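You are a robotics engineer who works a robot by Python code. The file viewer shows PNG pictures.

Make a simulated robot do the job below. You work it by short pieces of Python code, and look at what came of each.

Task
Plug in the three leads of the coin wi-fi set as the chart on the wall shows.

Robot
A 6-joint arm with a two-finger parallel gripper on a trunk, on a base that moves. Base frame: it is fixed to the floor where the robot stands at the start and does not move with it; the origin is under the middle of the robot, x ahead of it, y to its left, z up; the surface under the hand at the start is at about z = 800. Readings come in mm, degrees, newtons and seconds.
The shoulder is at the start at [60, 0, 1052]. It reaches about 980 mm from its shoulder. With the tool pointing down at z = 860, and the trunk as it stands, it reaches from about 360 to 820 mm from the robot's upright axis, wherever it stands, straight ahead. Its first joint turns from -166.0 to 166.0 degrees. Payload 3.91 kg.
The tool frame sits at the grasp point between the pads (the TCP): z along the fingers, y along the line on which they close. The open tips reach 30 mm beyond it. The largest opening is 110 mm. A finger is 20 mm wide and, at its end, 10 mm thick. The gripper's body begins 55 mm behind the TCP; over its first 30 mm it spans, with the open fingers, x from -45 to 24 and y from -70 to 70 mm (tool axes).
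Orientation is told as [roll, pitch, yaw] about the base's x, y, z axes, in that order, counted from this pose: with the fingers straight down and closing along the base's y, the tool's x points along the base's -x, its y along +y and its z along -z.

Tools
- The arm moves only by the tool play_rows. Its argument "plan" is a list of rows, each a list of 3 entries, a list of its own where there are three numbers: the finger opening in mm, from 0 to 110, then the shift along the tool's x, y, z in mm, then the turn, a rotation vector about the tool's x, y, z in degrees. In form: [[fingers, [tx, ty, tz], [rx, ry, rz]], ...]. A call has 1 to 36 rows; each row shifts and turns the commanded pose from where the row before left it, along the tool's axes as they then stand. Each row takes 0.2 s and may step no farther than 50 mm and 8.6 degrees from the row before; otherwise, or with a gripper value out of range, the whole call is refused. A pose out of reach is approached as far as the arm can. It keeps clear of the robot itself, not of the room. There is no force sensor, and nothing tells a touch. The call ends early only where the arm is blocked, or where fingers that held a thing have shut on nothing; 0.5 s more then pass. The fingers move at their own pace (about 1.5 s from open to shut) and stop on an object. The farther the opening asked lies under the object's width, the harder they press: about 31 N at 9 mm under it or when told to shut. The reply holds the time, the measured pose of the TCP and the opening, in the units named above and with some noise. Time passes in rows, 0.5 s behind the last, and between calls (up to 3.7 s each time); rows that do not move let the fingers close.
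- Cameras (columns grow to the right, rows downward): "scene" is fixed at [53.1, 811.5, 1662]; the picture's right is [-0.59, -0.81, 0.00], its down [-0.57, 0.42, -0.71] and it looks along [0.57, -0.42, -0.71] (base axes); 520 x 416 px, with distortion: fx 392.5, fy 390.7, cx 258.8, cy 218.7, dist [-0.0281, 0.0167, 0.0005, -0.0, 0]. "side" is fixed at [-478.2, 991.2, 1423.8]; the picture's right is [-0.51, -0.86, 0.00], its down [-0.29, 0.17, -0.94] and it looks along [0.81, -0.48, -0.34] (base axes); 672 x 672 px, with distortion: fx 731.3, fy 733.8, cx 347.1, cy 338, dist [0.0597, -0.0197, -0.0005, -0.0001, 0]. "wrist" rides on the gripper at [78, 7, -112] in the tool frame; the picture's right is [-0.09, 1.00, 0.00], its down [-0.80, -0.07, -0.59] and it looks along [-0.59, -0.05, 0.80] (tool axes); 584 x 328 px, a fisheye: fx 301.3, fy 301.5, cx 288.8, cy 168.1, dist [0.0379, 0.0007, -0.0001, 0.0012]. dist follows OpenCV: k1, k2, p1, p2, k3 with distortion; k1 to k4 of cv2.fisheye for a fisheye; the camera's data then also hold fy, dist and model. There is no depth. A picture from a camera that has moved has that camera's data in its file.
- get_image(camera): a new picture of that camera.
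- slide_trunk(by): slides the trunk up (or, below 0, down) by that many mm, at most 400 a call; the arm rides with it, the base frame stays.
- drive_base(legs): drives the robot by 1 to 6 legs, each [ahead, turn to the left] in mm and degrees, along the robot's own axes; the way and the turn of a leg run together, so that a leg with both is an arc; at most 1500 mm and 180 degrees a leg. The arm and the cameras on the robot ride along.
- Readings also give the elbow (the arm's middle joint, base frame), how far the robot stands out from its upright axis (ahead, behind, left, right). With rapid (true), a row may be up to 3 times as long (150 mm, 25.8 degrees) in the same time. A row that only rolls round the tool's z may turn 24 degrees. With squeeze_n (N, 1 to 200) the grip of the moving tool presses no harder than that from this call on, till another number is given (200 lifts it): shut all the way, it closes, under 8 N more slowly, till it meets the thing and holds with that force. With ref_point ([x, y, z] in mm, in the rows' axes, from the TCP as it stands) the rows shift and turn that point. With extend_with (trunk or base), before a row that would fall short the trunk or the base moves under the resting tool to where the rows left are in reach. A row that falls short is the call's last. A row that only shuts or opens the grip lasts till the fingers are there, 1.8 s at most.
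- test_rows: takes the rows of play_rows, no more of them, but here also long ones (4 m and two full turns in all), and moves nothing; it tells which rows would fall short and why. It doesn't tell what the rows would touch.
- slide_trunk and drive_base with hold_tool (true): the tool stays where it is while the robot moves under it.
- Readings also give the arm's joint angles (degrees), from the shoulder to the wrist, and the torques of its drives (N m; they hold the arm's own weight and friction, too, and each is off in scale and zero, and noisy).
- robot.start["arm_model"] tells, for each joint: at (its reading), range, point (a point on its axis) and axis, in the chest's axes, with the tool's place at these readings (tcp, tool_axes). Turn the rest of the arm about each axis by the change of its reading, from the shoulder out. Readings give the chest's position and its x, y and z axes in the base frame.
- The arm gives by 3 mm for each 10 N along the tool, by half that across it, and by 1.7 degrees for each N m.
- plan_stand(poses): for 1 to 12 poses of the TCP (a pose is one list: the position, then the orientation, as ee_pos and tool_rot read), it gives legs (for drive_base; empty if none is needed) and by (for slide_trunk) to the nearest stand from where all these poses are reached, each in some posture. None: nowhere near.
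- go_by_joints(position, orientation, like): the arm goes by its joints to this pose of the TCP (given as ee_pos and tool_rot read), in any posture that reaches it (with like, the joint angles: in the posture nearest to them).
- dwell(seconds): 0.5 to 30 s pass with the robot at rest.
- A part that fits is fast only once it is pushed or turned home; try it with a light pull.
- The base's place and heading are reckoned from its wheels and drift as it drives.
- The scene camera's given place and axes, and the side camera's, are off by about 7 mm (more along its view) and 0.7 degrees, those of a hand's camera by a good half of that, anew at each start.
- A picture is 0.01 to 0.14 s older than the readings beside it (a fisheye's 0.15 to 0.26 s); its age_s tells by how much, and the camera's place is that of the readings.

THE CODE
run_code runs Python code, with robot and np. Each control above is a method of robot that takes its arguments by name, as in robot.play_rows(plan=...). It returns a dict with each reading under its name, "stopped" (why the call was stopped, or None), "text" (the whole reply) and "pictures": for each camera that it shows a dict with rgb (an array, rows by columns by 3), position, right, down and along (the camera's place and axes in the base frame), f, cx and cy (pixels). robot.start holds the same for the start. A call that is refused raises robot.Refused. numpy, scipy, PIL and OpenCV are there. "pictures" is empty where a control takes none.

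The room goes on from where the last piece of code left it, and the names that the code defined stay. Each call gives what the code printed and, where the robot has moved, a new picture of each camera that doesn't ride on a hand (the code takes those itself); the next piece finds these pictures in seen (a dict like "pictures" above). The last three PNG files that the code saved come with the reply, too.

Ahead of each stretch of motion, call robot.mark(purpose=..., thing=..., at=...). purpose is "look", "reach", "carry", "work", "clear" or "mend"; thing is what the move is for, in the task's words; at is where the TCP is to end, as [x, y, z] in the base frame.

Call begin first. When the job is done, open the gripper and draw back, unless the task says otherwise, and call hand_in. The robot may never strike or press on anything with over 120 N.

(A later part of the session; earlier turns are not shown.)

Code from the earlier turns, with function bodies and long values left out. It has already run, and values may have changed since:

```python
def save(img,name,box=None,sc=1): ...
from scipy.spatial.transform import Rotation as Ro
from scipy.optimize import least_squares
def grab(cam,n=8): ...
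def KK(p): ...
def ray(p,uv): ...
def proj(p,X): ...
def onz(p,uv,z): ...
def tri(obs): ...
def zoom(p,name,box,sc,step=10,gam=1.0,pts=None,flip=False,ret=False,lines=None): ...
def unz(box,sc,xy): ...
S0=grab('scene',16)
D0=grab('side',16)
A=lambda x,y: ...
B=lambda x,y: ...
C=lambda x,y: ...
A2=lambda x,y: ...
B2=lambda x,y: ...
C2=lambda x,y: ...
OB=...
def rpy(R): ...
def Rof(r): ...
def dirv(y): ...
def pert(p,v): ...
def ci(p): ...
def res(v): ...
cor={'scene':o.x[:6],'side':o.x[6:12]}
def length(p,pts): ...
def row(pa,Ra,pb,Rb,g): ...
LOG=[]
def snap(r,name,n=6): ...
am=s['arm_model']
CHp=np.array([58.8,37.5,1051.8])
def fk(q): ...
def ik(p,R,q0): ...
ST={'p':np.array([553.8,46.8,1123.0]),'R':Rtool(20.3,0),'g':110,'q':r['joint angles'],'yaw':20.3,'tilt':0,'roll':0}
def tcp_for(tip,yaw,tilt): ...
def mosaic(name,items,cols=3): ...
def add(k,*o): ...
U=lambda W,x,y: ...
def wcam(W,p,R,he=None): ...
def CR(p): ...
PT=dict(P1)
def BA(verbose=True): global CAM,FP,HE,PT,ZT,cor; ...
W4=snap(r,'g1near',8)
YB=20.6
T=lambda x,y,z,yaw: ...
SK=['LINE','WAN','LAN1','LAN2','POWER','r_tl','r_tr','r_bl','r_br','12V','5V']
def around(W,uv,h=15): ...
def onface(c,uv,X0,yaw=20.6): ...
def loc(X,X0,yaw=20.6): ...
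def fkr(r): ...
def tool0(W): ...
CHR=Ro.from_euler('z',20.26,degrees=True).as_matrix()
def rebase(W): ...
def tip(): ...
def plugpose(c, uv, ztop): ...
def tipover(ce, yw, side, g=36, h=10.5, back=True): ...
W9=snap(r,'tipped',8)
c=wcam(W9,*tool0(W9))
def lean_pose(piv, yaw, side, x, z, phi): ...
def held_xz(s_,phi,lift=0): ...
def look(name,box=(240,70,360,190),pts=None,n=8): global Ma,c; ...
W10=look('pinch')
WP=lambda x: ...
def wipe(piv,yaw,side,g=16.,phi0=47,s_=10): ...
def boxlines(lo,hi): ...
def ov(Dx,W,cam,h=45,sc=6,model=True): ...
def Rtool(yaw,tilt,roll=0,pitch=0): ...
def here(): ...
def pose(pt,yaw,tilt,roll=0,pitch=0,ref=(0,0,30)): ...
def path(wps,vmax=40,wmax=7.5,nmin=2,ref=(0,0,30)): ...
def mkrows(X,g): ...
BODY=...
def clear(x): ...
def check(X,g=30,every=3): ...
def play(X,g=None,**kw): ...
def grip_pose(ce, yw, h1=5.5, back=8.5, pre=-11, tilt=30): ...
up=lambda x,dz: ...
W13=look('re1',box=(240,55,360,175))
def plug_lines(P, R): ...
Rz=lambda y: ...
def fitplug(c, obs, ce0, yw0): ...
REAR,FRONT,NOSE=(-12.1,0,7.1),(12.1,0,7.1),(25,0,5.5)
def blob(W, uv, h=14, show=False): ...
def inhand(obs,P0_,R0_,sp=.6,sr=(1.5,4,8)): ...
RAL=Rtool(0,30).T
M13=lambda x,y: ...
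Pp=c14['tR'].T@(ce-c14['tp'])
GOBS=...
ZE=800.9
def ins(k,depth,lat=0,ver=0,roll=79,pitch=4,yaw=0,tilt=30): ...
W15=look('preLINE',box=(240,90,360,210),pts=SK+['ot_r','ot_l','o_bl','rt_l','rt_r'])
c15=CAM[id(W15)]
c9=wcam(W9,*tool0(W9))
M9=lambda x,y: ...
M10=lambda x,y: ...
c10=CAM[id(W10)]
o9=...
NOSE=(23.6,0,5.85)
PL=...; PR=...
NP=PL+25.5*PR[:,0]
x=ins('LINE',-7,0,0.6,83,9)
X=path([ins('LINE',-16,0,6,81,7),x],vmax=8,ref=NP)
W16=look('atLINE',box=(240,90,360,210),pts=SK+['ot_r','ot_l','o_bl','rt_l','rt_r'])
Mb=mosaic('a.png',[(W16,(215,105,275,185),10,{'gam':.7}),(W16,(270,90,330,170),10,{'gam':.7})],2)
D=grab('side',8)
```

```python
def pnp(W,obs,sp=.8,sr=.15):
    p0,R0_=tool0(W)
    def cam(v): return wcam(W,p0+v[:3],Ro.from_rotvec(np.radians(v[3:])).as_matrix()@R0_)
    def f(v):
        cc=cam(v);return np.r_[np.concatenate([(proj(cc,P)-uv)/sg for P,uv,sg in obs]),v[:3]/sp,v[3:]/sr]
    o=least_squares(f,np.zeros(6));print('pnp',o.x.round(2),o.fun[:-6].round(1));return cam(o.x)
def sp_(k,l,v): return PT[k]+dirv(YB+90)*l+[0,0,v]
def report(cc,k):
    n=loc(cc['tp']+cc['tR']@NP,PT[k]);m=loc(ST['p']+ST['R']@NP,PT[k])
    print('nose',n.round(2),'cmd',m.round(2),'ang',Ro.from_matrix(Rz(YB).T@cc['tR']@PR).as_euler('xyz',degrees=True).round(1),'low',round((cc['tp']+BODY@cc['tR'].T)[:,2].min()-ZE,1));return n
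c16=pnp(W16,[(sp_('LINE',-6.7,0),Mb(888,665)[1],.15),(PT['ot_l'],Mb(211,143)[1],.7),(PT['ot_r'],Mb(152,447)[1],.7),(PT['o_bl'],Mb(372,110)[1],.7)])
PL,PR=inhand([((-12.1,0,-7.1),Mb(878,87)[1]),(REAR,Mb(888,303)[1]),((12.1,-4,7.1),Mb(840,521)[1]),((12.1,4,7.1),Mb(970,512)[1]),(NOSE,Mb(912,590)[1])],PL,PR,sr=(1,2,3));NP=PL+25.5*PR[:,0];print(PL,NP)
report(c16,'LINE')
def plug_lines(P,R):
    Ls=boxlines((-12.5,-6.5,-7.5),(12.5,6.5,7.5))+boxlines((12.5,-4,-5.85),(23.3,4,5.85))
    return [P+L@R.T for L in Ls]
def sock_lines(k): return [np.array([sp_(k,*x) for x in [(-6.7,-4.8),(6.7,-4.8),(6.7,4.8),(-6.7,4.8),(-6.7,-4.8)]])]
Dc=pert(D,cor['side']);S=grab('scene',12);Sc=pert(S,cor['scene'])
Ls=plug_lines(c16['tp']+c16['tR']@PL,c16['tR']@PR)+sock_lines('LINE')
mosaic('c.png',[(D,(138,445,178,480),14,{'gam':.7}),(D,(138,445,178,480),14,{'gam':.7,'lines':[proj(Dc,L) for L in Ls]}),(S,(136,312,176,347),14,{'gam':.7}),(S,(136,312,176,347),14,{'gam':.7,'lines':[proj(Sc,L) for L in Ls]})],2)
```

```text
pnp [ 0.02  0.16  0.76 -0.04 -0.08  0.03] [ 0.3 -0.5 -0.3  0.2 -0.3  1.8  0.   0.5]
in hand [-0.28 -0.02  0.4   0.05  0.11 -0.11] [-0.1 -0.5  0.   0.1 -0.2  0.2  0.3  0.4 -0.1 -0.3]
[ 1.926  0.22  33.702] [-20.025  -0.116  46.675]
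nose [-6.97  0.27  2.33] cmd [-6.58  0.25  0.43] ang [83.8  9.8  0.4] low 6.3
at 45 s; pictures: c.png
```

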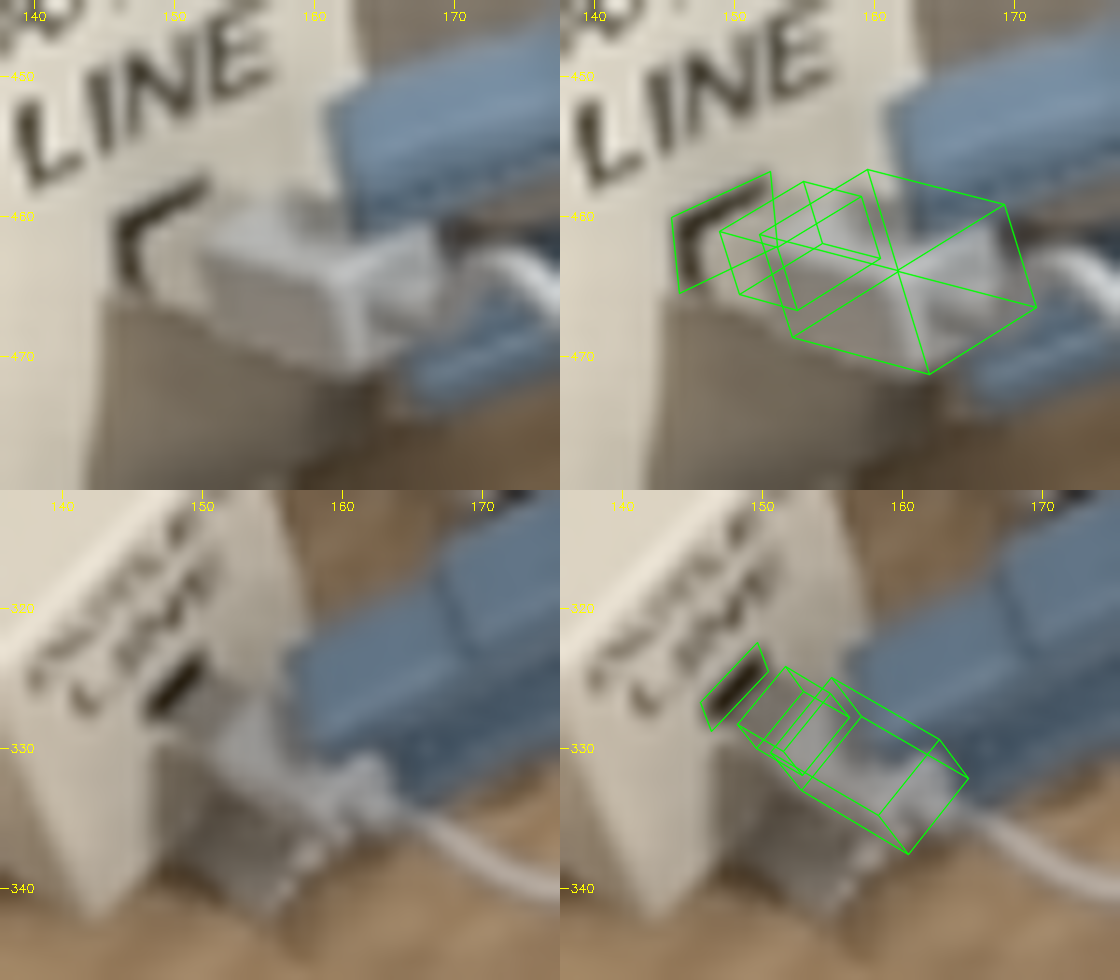

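```python
ST['p']=ST['p']+0.9*(c16['tp']+c16['tR']@NP-ST['p']-ST['R']@NP)
robot.mark(purpose='work',thing='grey lead, first plug: push it into OUTLET LINE',at=[float(v) for v in ins('LINE',13)[:3].round()])
X=np.array([ins('LINE',d,0,v,83,8.5) for d,v in [(-5,.9),(-2.5,.3),(0,0),(2,-.3),(3.5,-.5)]])
r=play(X,0)
```

```text
t 46.2 stopped None rows 5 open 12.0 cmd [549.96 700.69 848.72  20.6   30.    83.     8.5 ] 
 meas-cmd [-2.26 -1.09  1.38] [0.11 0.1  0.52] fk-cmd [-2.24 -1.21 -0.41] 
 q [-27.2, 48.9, 0.0, 90.0, 131.5, 48.2, -55.9] tq [3.05, -24.78, -0.18, -7.75, 1.36, 0.19, -0.1] chest z 904.0
at 46 s; pictures: scene, side
```

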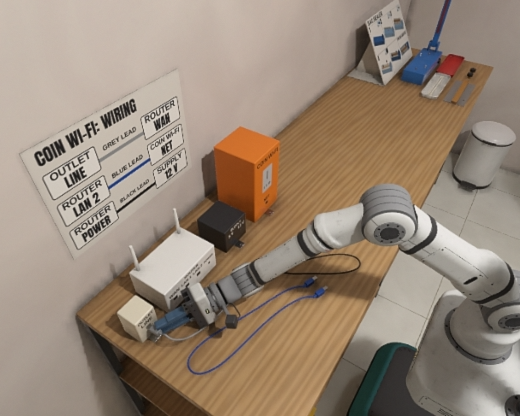

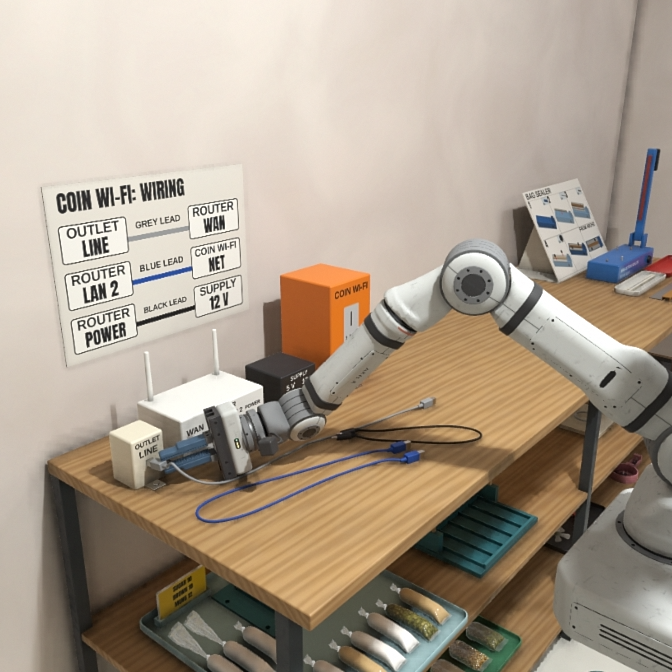

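```python
W17=look('inLINE',box=(240,90,360,210),pts=SK+['ot_r','ot_l','o_bl','rt_l','rt_r'])
Mb=mosaic('a.png',[(W17,(215,95,275,175),10,{'gam':.7}),(W17,(270,90,330,170),10,{'gam':.7})],2)
D=grab('side',8);zoom(D,'c.png',(120,400,290,510),7)
```

```text
tool-cmd [-2.06 -1.33  0.37]
at 46 s; pictures: b.png, a.png, c.png
```

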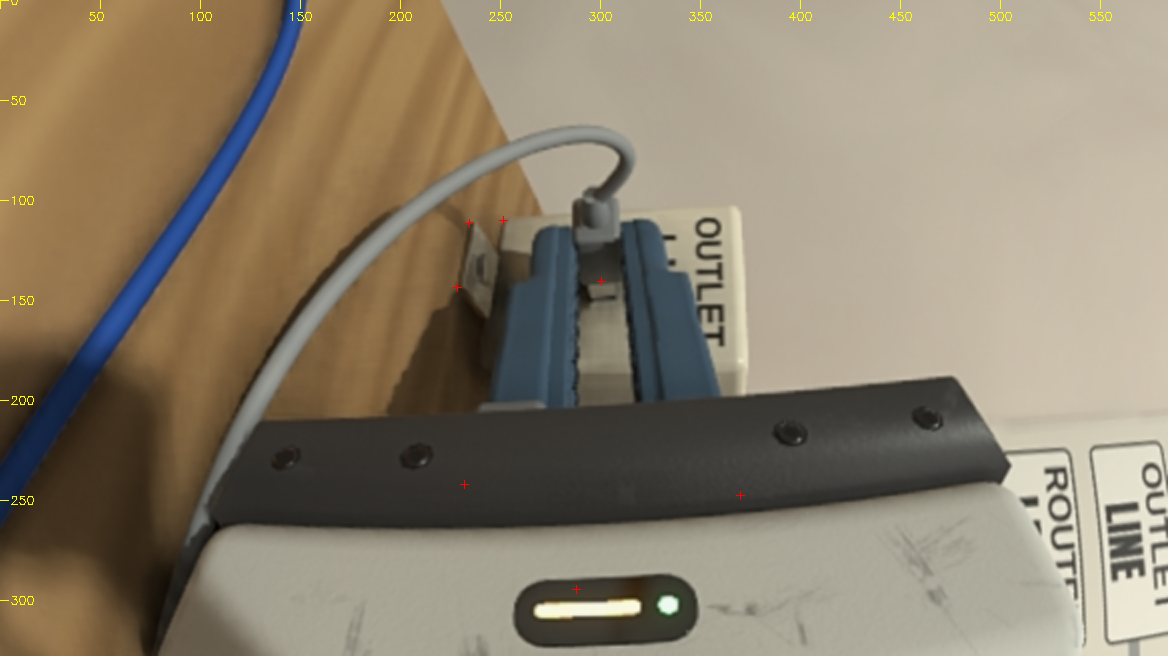

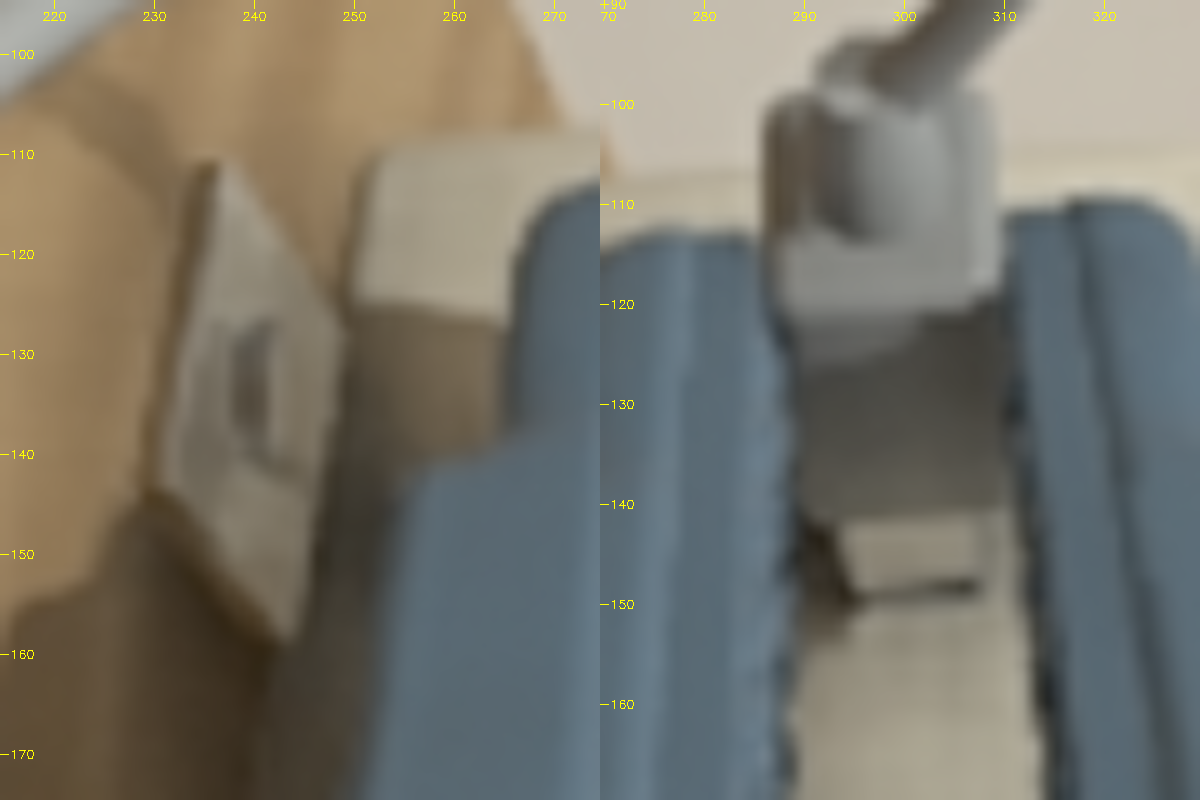

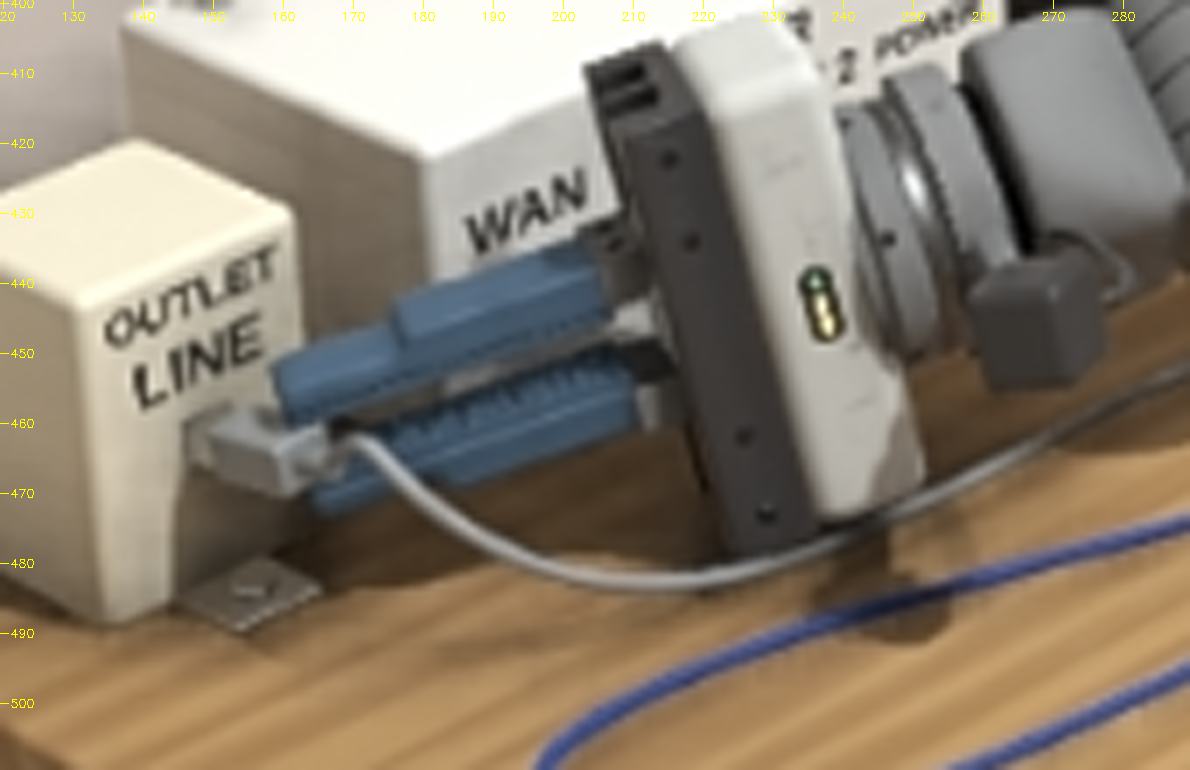

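```python
def chain(q):
    R=np.eye(3);t=np.zeros(3);out=[]
    for i in [0,1,3,4,5,6]:
        a=np.array(am['axis'][i]);a/=np.linalg.norm(a);pt=np.array(am['point'][i])
        ax=CHR@R@a;po=CHp+CHR@(R@pt+t)
        Ri=Ro.from_rotvec(a*np.radians(q[i]-am['at'][i])).as_matrix();t=t+R@(pt-Ri@pt);R=R@Ri
        out.append((ax,po,CHR@R))
    return out
def greg(q):
    ch=chain(q);z=np.array([0,0,1.]);_,Rt=fk(q)
    vs=[(1,ch[2][1]-ch[1][1]),(2,ch[4][1]-ch[2][1]),(2,ch[3][0]*300),(4,Rt[:,2]*300),(5,Rt[:,0]*300)]
    A=np.zeros((6,len(vs)+6))
    for j in range(6):
        for k,(lk,v) in enumerate(vs):
            if j<=lk:A[j,k]=ch[j][0]@np.cross(v/1000,z)
        A[j,len(vs)+j]=1
    return A
FREE=[W['r'] for W in LOG if W is not W17 and W is not W16]
IDX=[0,1,3,4,5,6]
def gfit():
    global GP
    A=np.vstack([greg(x['joint angles']) for x in FREE]);b=np.concatenate([np.array(x['joint torques'])[IDX] for x in FREE]);w=np.tile([1/.2,1/.35,1/.25,1/.07,1/.07,1/.05],len(FREE))
    GP=np.linalg.lstsq(A*w[:,None],b*w,rcond=None)[0];print('resid',(A@GP-b).reshape(-1,6).std(0))
gfit()
def force(r,ref=None):
    q=r['joint angles'];d=np.array(r['joint torques'])[IDX]-greg(q)@GP
    p,R=fk(q);P=p+R@(NP if ref is None else np.array(ref));J=np.array([np.cross(a,(P-o)/1000) for a,o,_ in chain(q)]);w=1/np.array([.2,.35,.25,.07,.07,.05])
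    F=-np.linalg.lstsq(J*w[:,None],d*w,rcond=None)[0]
    print('force on hand (in,left,up)',loc(F,np.zeros(3)).round(1),'dtq',d.round(2),'misfit',((J@-F-d)*w).round(1))
force(W16['r']);force(r);force(r,(-24,-54,-55))
c17=pnp(W17,[(sp_('LINE',-6.7,0),Mb(913,599)[1],.25),(PT['ot_l'],Mb(196,163)[1],.7),(PT['ot_r'],Mb(137,495)[1],.7),(PT['o_bl'],Mb(367,147)[1],.7)])
report(c17,'LINE')
S=grab('scene',12)
mosaic('c.png',[(D,(138,445,178,480),14,{'gam':.7}),(D0,(138,445,178,480),14,{'gam':.7}),(S,(136,312,176,347),14,{'gam':.7}),(S0,(136,312,176,347),14,{'gam':.7})],2)
```

```text
resid [0.235 0.511 0.183 0.079 0.068 0.045]
force on hand (in,left,up) [ 0.9  2.  -0.7] dtq [ 1.01  0.27  0.06  0.08  0.11 -0.03] misfit [-0.6 -2.1  0.4  0.1 -1.3  0.4]
force on hand (in,left,up) [-8.7 -3.1  2. ] dtq [ 2.09  1.45 -1.71  0.89 -0.8  -0.03] misfit [-0.1 -1.2 -0.3 -0.6 -0.8  0.7]
force on hand (in,left,up) [-9.8 -2.3  4.3] dtq [ 2.09  1.45 -1.71  0.89 -0.8  -0.03] misfit [ 1.2  1.9  0.6 -7.4  3.8 -6.5]
pnp [ 0.53  0.38 -0.75  0.06  0.05 -0.04] [-1.1  0.4  1.2  0.2  0.7 -1.2  0.7 -0.1]
nose [ 1.49 -0.03 -0.85] cmd [ 3.5  0.  -0.5] ang [84.1  9.4  0.9] low 2.4
at 46 s; pictures: c.png
```

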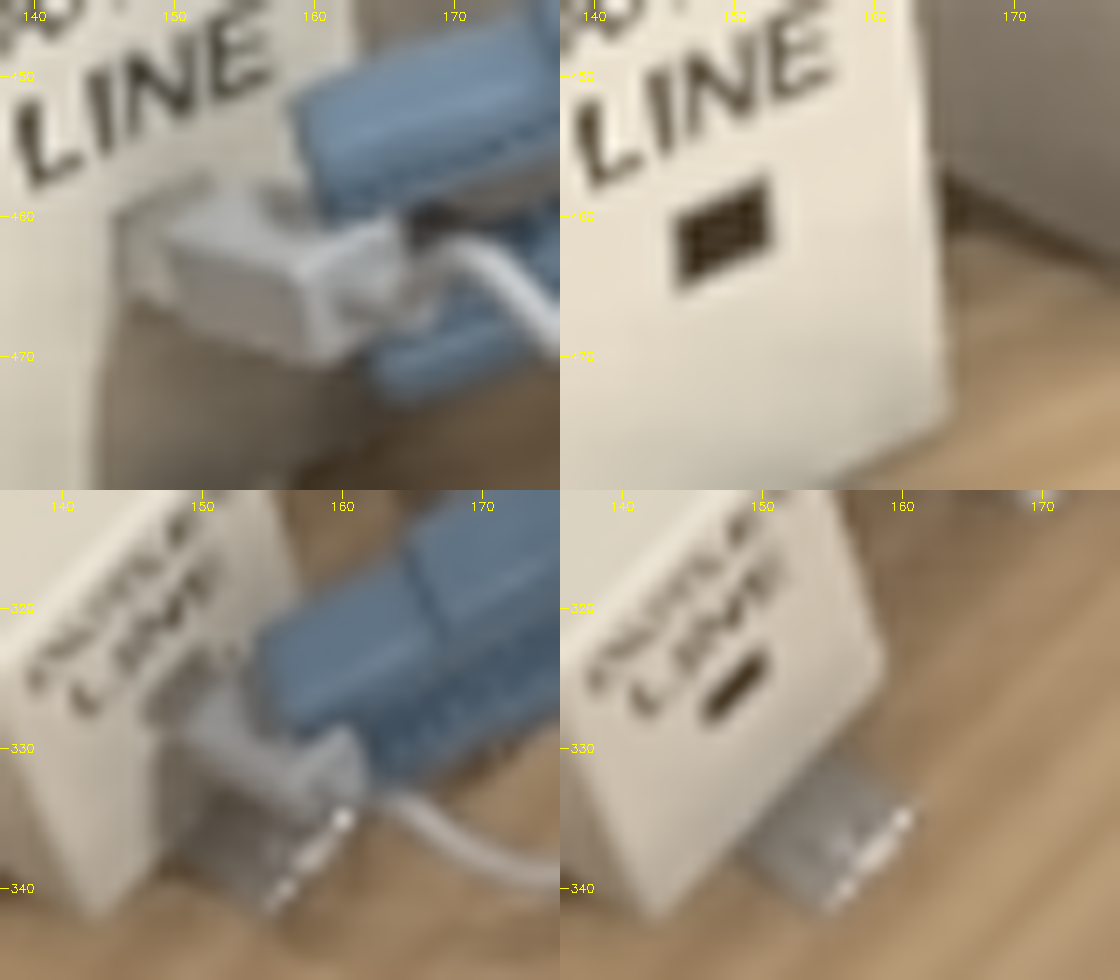

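```python
X=np.array([ins('LINE',d,l,v,83,p_) for d,l,v,p_ in [(3.3,-.7,0,8.2),(4.0,-1.1,.1,7.8),(5,-1.1,.1,7.5)]])
r=play(X,0);force(r)
```

```text
t 47.1 stopped None rows 3 open 12.0 cmd [551.6  700.13 848.63  20.6   30.    83.     7.5 ] 
 meas-cmd [-3.6  -1.53  0.77] [-0.13  0.51  0.41] fk-cmd [-3.18 -0.13  0.82] 
 q [-27.2, 48.9, 0.0, 90.0, 131.9, 48.4, -56.7] tq [4.71, -26.43, -0.35, -7.78, 1.47, 0.2, -0.06] chest z 904.0
force on hand (in,left,up) [-7.3  0.4  0.5] dtq [ 3.75 -0.2  -1.74  1.   -0.79  0.01] misfit [-0.1  0.5  0.3  0.5  0.3 -0.4]
at 47 s; pictures: scene, side
```

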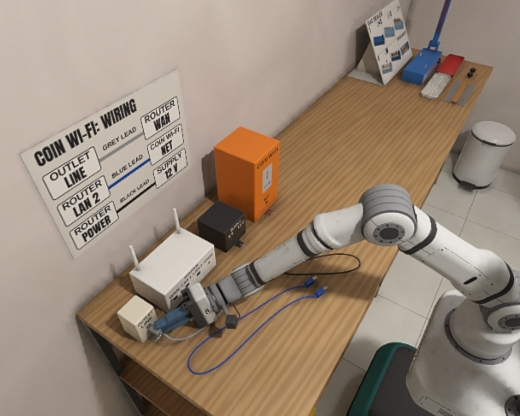

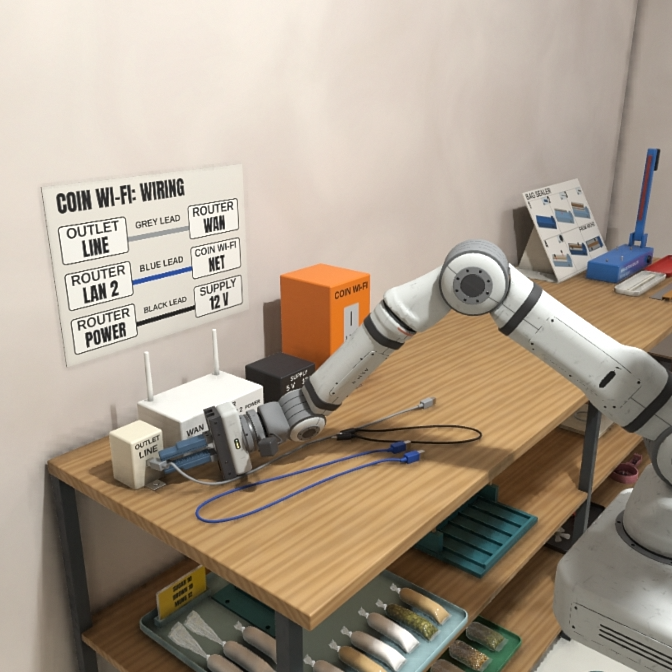

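```python
W18=look('inLINE2',box=(240,90,360,210),pts=SK+['ot_r','ot_l','o_bl','rt_l','rt_r'])
Mb=mosaic('a.png',[(W18,(215,95,275,175),10,{'gam':.7}),(W18,(270,90,330,170),10,{'gam':.7})],2)
D=grab('side',8);zoom(D,'c.png',(120,400,290,510),7);report(c,'LINE')
```

```text
tool-cmd [-3.66 -1.28  0.26]
nose [ 0.81 -0.68  0.05] cmd [ 5.  -1.1  0.1] ang [84.   8.8  1. ] low 3.0
at 47 s; pictures: b.png, a.png, c.png
```

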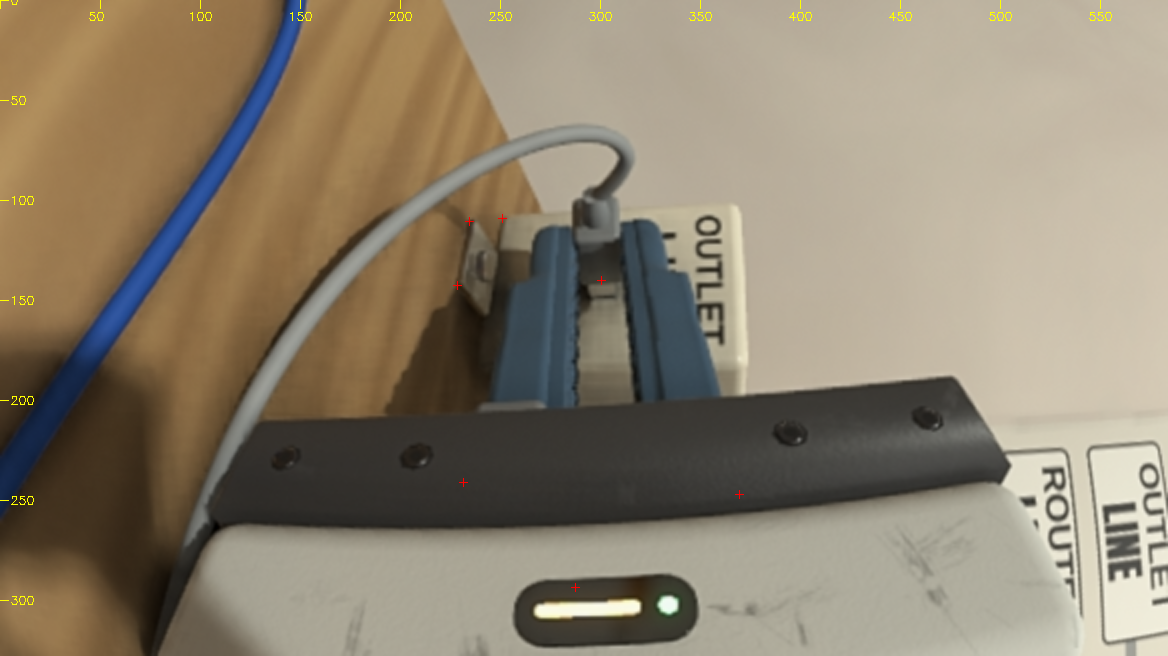

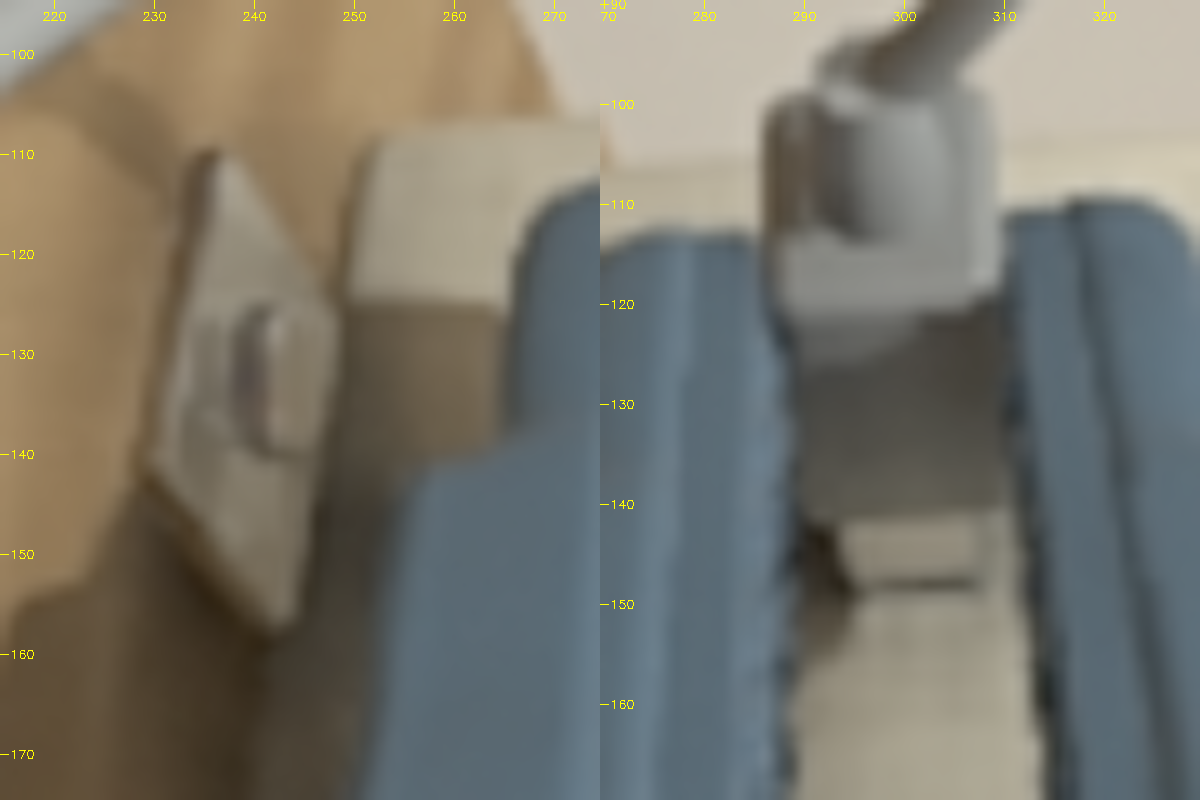

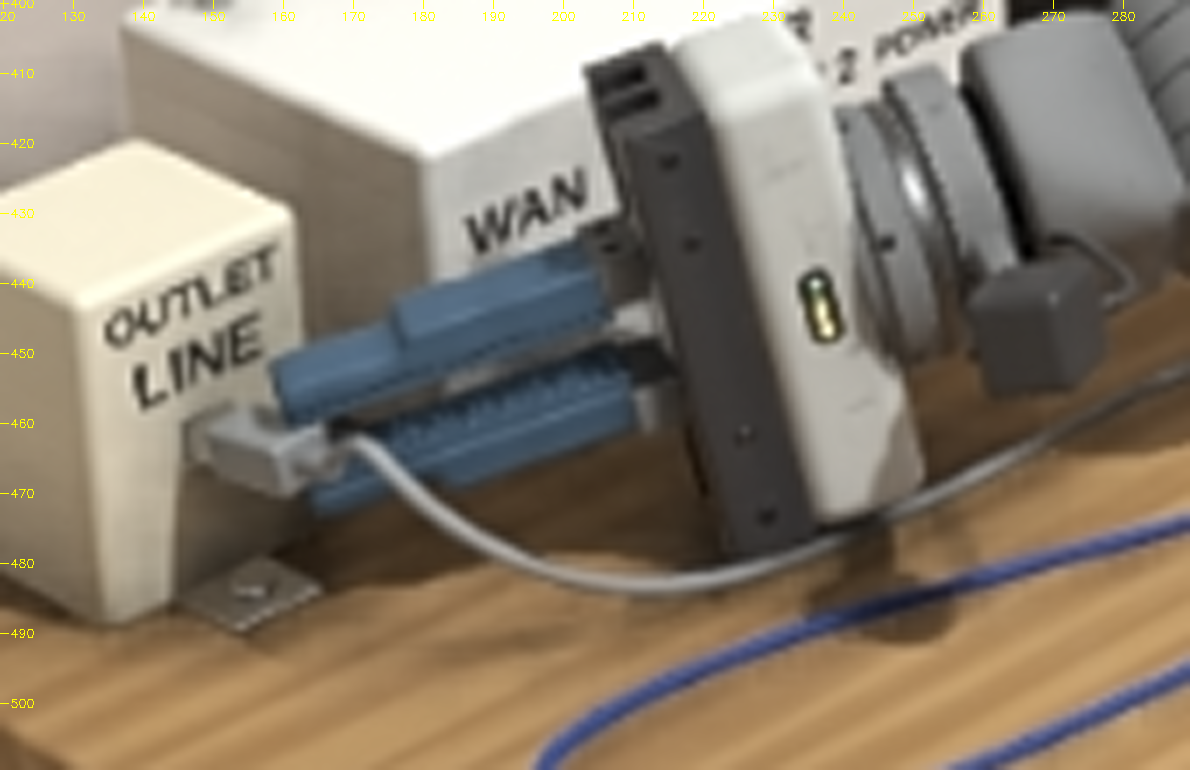

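```python
for ro,pi in [(86,12),(87,13),(88,15),(87,14),(78,3),(77,1.5),(76,0)]: print(ro,pi,clear(ins('LINE',5,-1,-.3,ro,pi)))
X=np.array([ins('LINE',d,-.9,v,ro,p_) for d,v,ro,p_ in [(5,.1,84.3,9.5),(5.5,0,85.7,11.7),(7,-.2,87,13.8),(8,-.4,87,13.8)]])
r=play(X,0);force(r)
```

```text
86 12 (np.float64(1.6), 16, 22)
87 13 (np.float64(1.0), 15, 22)
88 15 (np.float64(1.5), 16, 21)
87 14 (np.float64(2.1), 18, 21)
78 3 (np.float64(4.0), 23, 25)
77 1.5 (np.float64(2.9), 23, 26)
76 0 (np.float64(1.9), 23, 27)
t 48.2 stopped None rows 4 open 12.0 cmd [555.09 701.45 850.39  20.6   30.    87.    13.8 ] 
 meas-cmd [-4.69 -1.95  1.51] [-0.29  0.31  0.97] fk-cmd [-4.7  -1.23 -0.19] 
 q [-26.8, 49.4, 0.0, 89.0, 130.3, 48.9, -48.2] tq [6.78, -26.81, -0.22, -9.22, 2.33, 0.02, -0.07] chest z 904.4
force on hand (in,left,up) [-12.    0.1  -0.3] dtq [ 5.82 -0.44 -3.16  1.84 -0.96  0.  ] misfit [ 0.  -1.5 -0.7 -1.3 -1.2 -1.3]
at 48 s; pictures: scene, side
```

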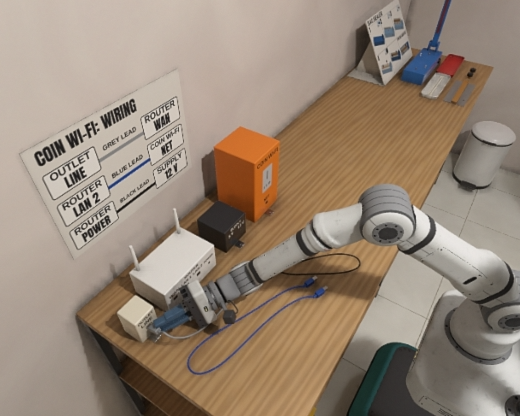

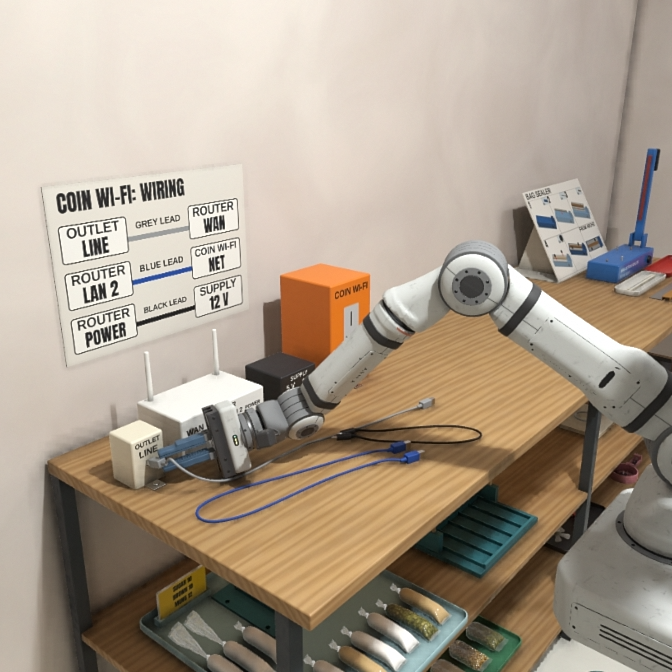

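```python
def peek(name,k,sbox=(120,400,290,510)):
    global Mb,D
    W=look(name,box=(240,90,360,210),pts=SK+['NET','ot_r','ot_l','o_bl','rt_l','rt_r'])
    Mb=mosaic('a.png',[(W,(215,90,275,170),10,{'gam':.7}),(W,(270,90,330,170),10,{'gam':.7})],2)
    D=grab('side',8);zoom(D,'c.png',sbox,7);report(c,k);return W
W19=peek('in3','LINE')
```

```text
tool-cmd [-4.68 -1.68  0.38]
nose [ 2.48 -0.25 -0.33] cmd [ 8.  -0.9 -0.4] ang [87.8 14.9  1.4] low 2.4
at 48 s; pictures: b.png, a.png, c.png
```

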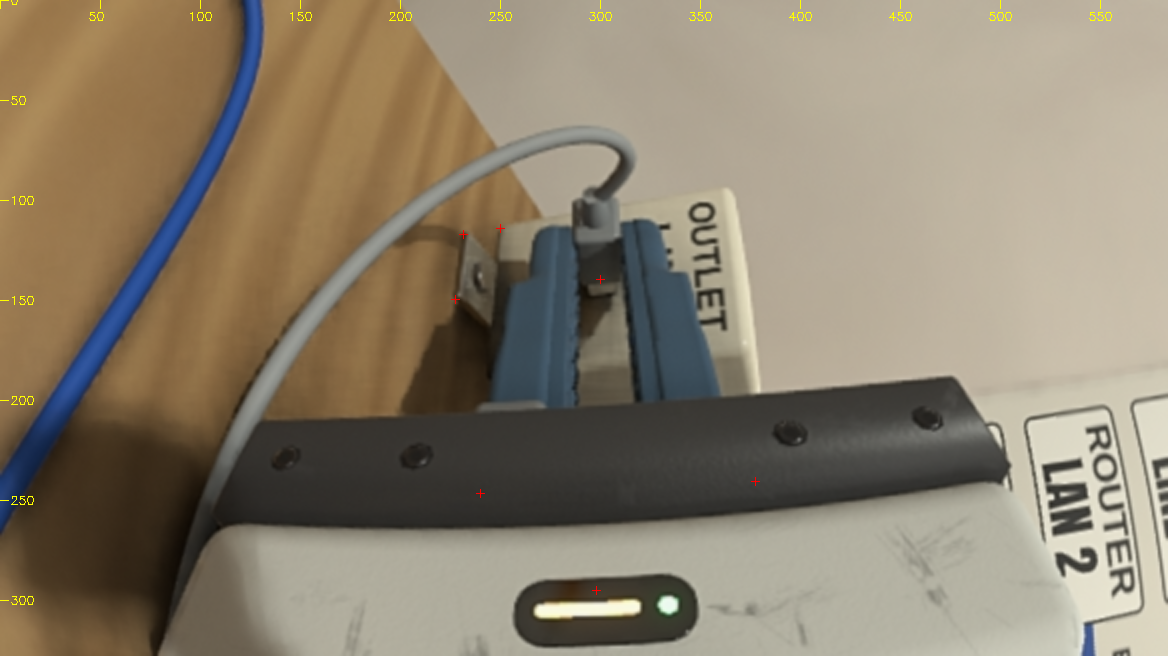

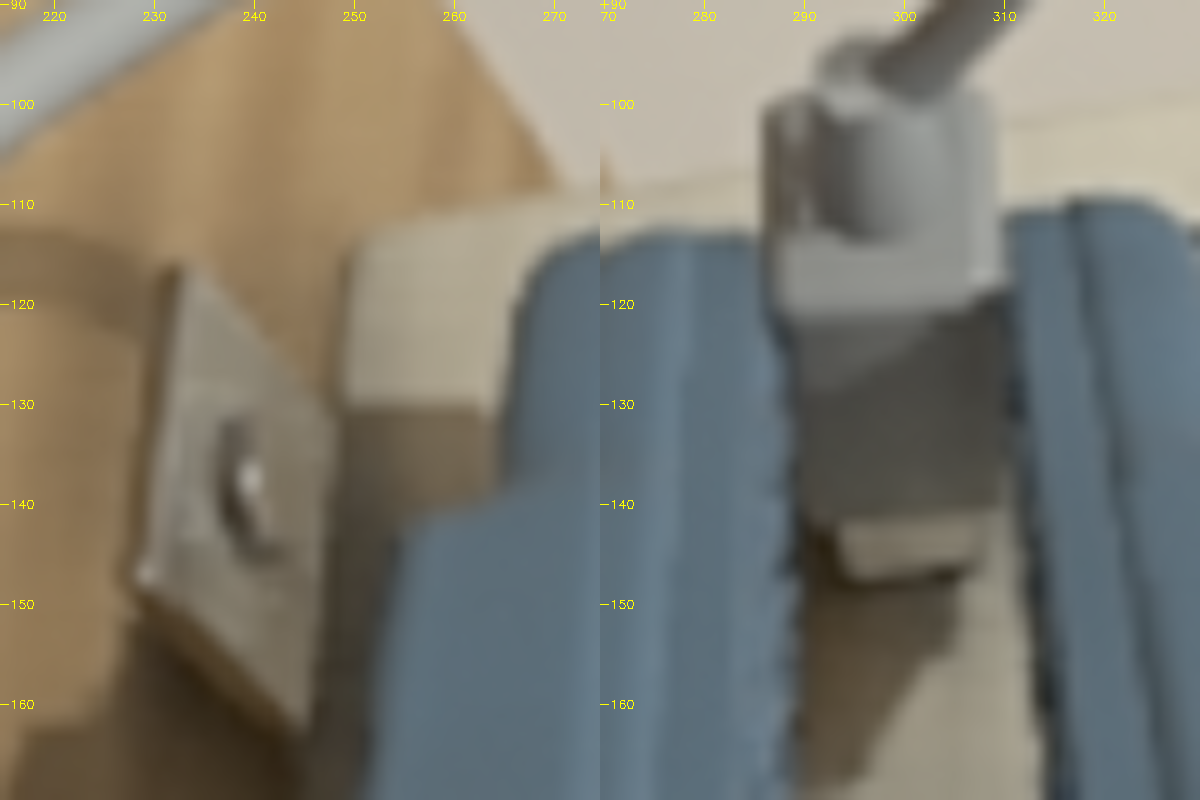

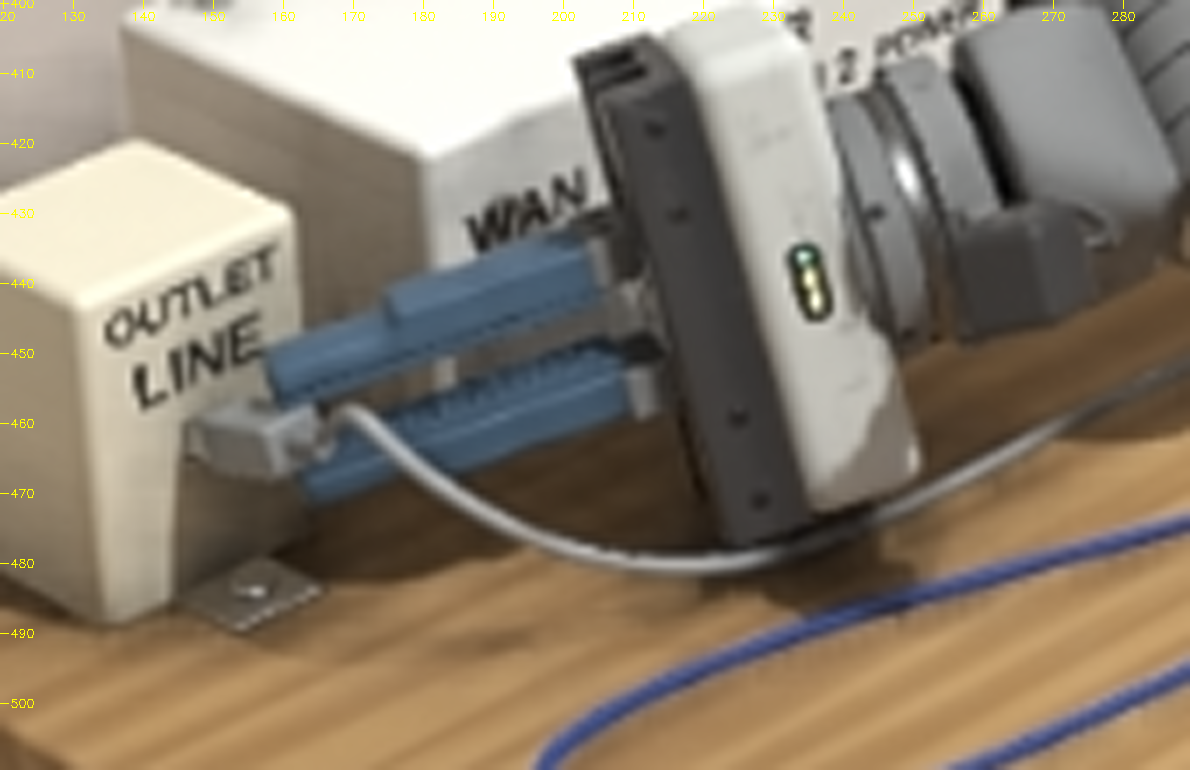

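```python
X=np.array([ins('LINE',d,-.9,v,ro,p_) for d,v,ro,p_ in [(9,-.3,85.5,11.5),(9.5,-.2,83.5,8.8),(10,-.1,81.3,6),(10.5,0,79.2,3.3),(11,0,77.3,.8),(11.5,0,77.3,.8)]])
print([clear(x)[0] for x in X])
r=play(X,0);force(r)
```

```text
[np.float64(2.0), np.float64(2.7), np.float64(4.0), np.float64(3.2), np.float64(1.7), np.float64(1.7)]
t 49.6 stopped None rows 6 open 12.0 cmd [556.73 702.83 846.79  20.6   30.    77.3    0.8 ] 
 meas-cmd [-5.03 -1.43  0.51] [0.24 0.69 1.26] fk-cmd [-4.89 -2.96 -1.03] 
 q [-27.1, 49.2, 0.0, 89.2, 131.1, 46.7, -64.2] tq [8.21, -28.26, -0.46, -10.79, 2.59, -0.36, -0.18] chest z 904.4
force on hand (in,left,up) [-15.9  -0.5  -0.5] dtq [ 7.25 -1.92 -4.71  2.12 -1.34 -0.11] misfit [0.  1.7 0.7 1.4 1.5 1.8]
at 50 s; pictures: scene, side
```

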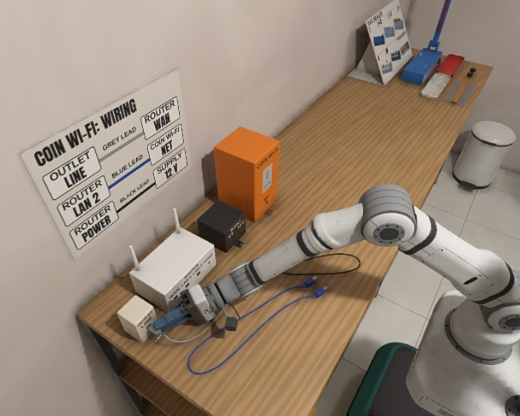

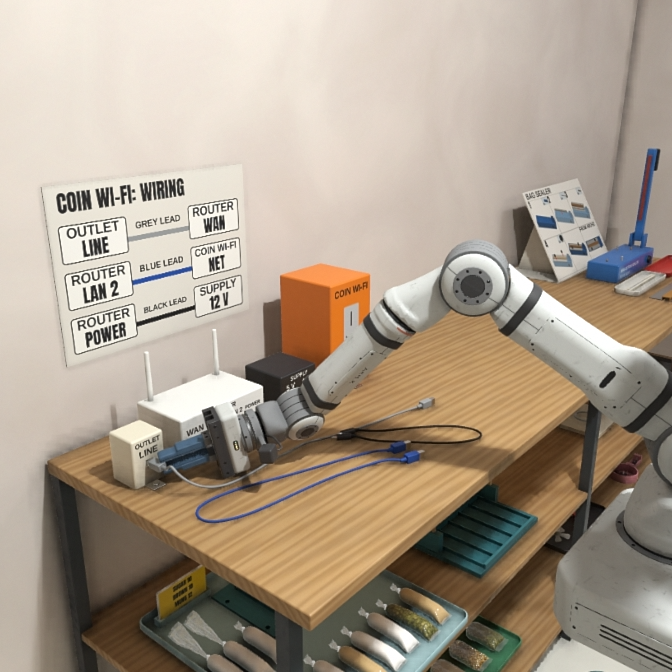

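```python
W20=peek('in4','LINE')
```

```text
tool-cmd [-4.91 -2.3  -0.53]
nose [ 5.42 -0.46 -0.68] cmd [11.5 -0.9  0. ] ang [78.6  2.2  1.6] low 1.3
at 50 s; pictures: b.png, a.png, c.png
```

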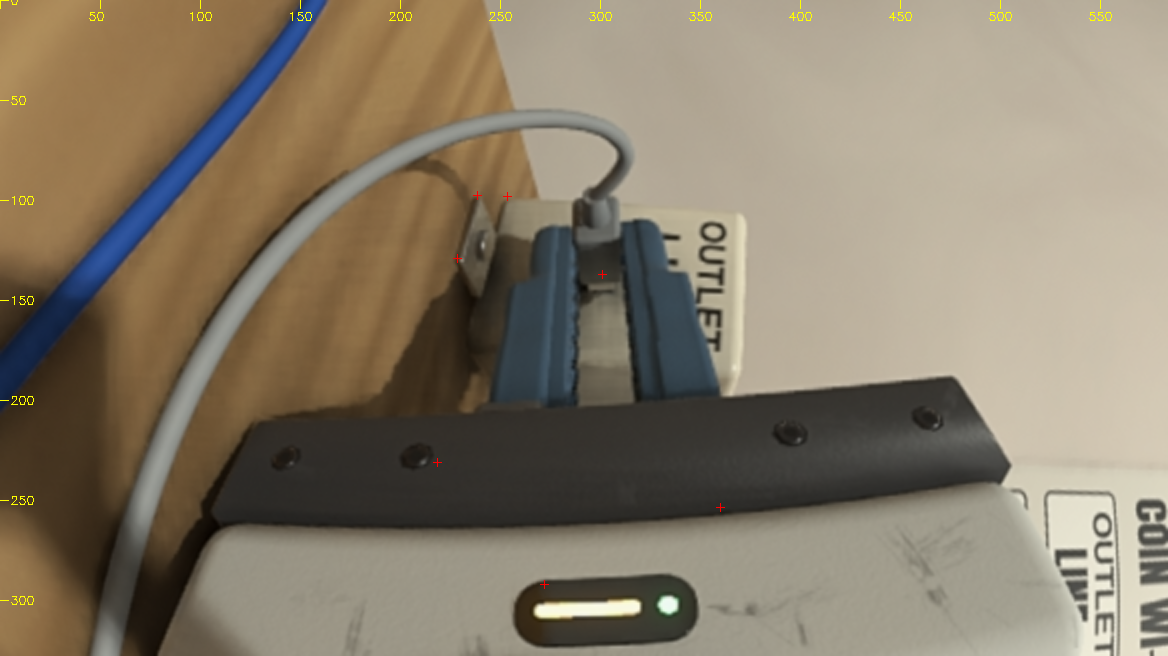

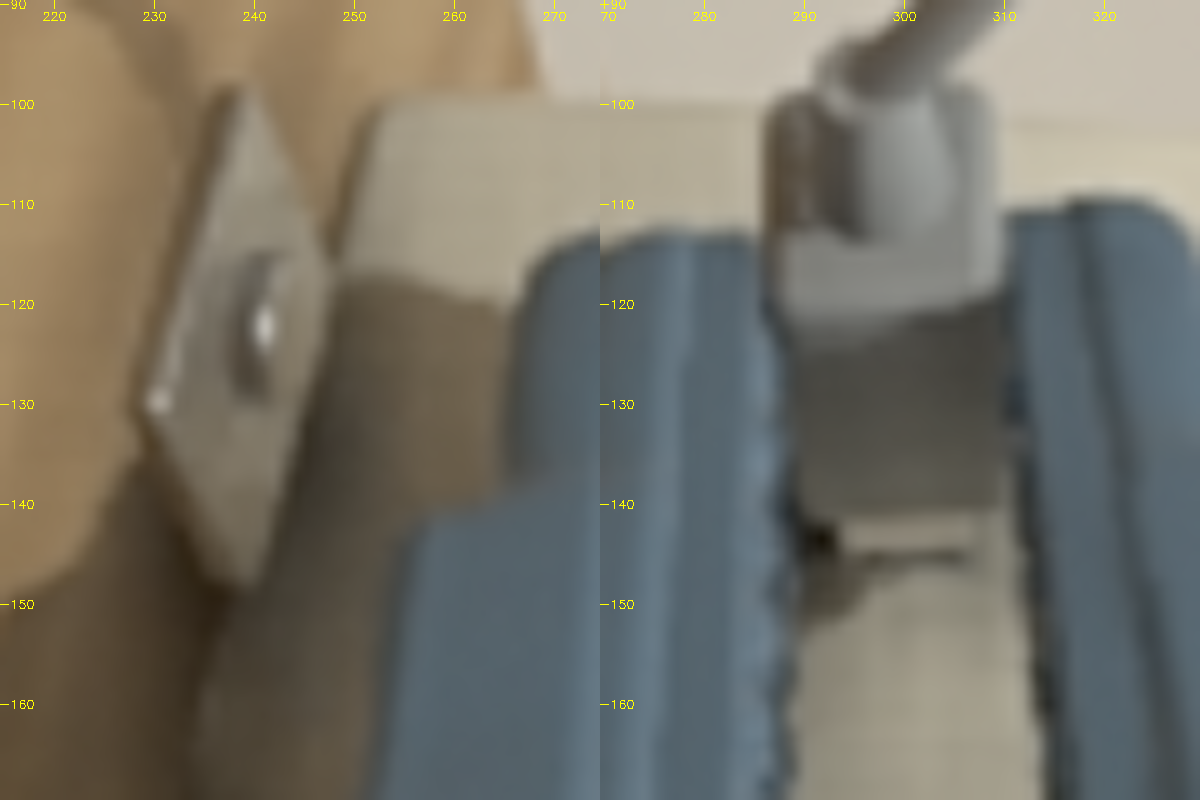

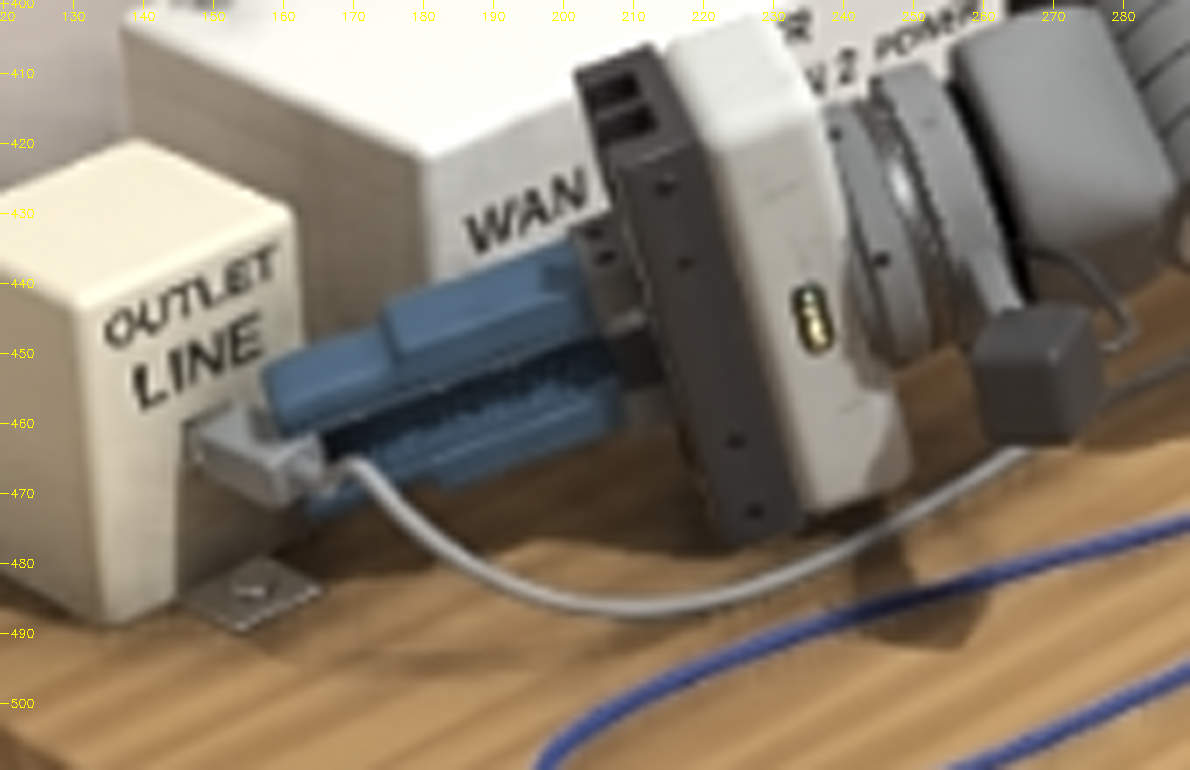

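```python
X=np.array([ins('LINE',d,-1.0,.2,ro,p_,y_) for d,ro,p_,y_ in [(13.5,78.5,2,-.5),(16,79.3,3,-1),(18.5,79,2.5,-1.4),(21,78.5,1.8,-1.7)]])
print([clear(x)[0] for x in X])
r=play(X,0);force(r)
```

```text
[np.float64(2.2), np.float64(2.8), np.float64(2.4), np.float64(1.9)]
t 50.7 stopped None rows 4 open 12.1 cmd [564.57 706.83 847.08  18.9   30.    78.5    1.8 ] 
 meas-cmd [-12.47  -5.53  -0.58] [0.08 0.55 1.52] fk-cmd [-11.54  -4.99   0.28] 
 q [-27.4, 49.4, 0.0, 89.0, 132.7, 46.4, -63.7] tq [12.48, -29.82, -0.09, -15.54, 4.38, -1.04, -0.09] chest z 906.0
force on hand (in,left,up) [-31.3  -5.   -0.7] dtq [11.52 -3.42 -9.45  3.93 -2.03 -0.02] misfit [ 0.3  2.4  0.4  1.   1.6 -0.9]
at 51 s; pictures: scene, side
```

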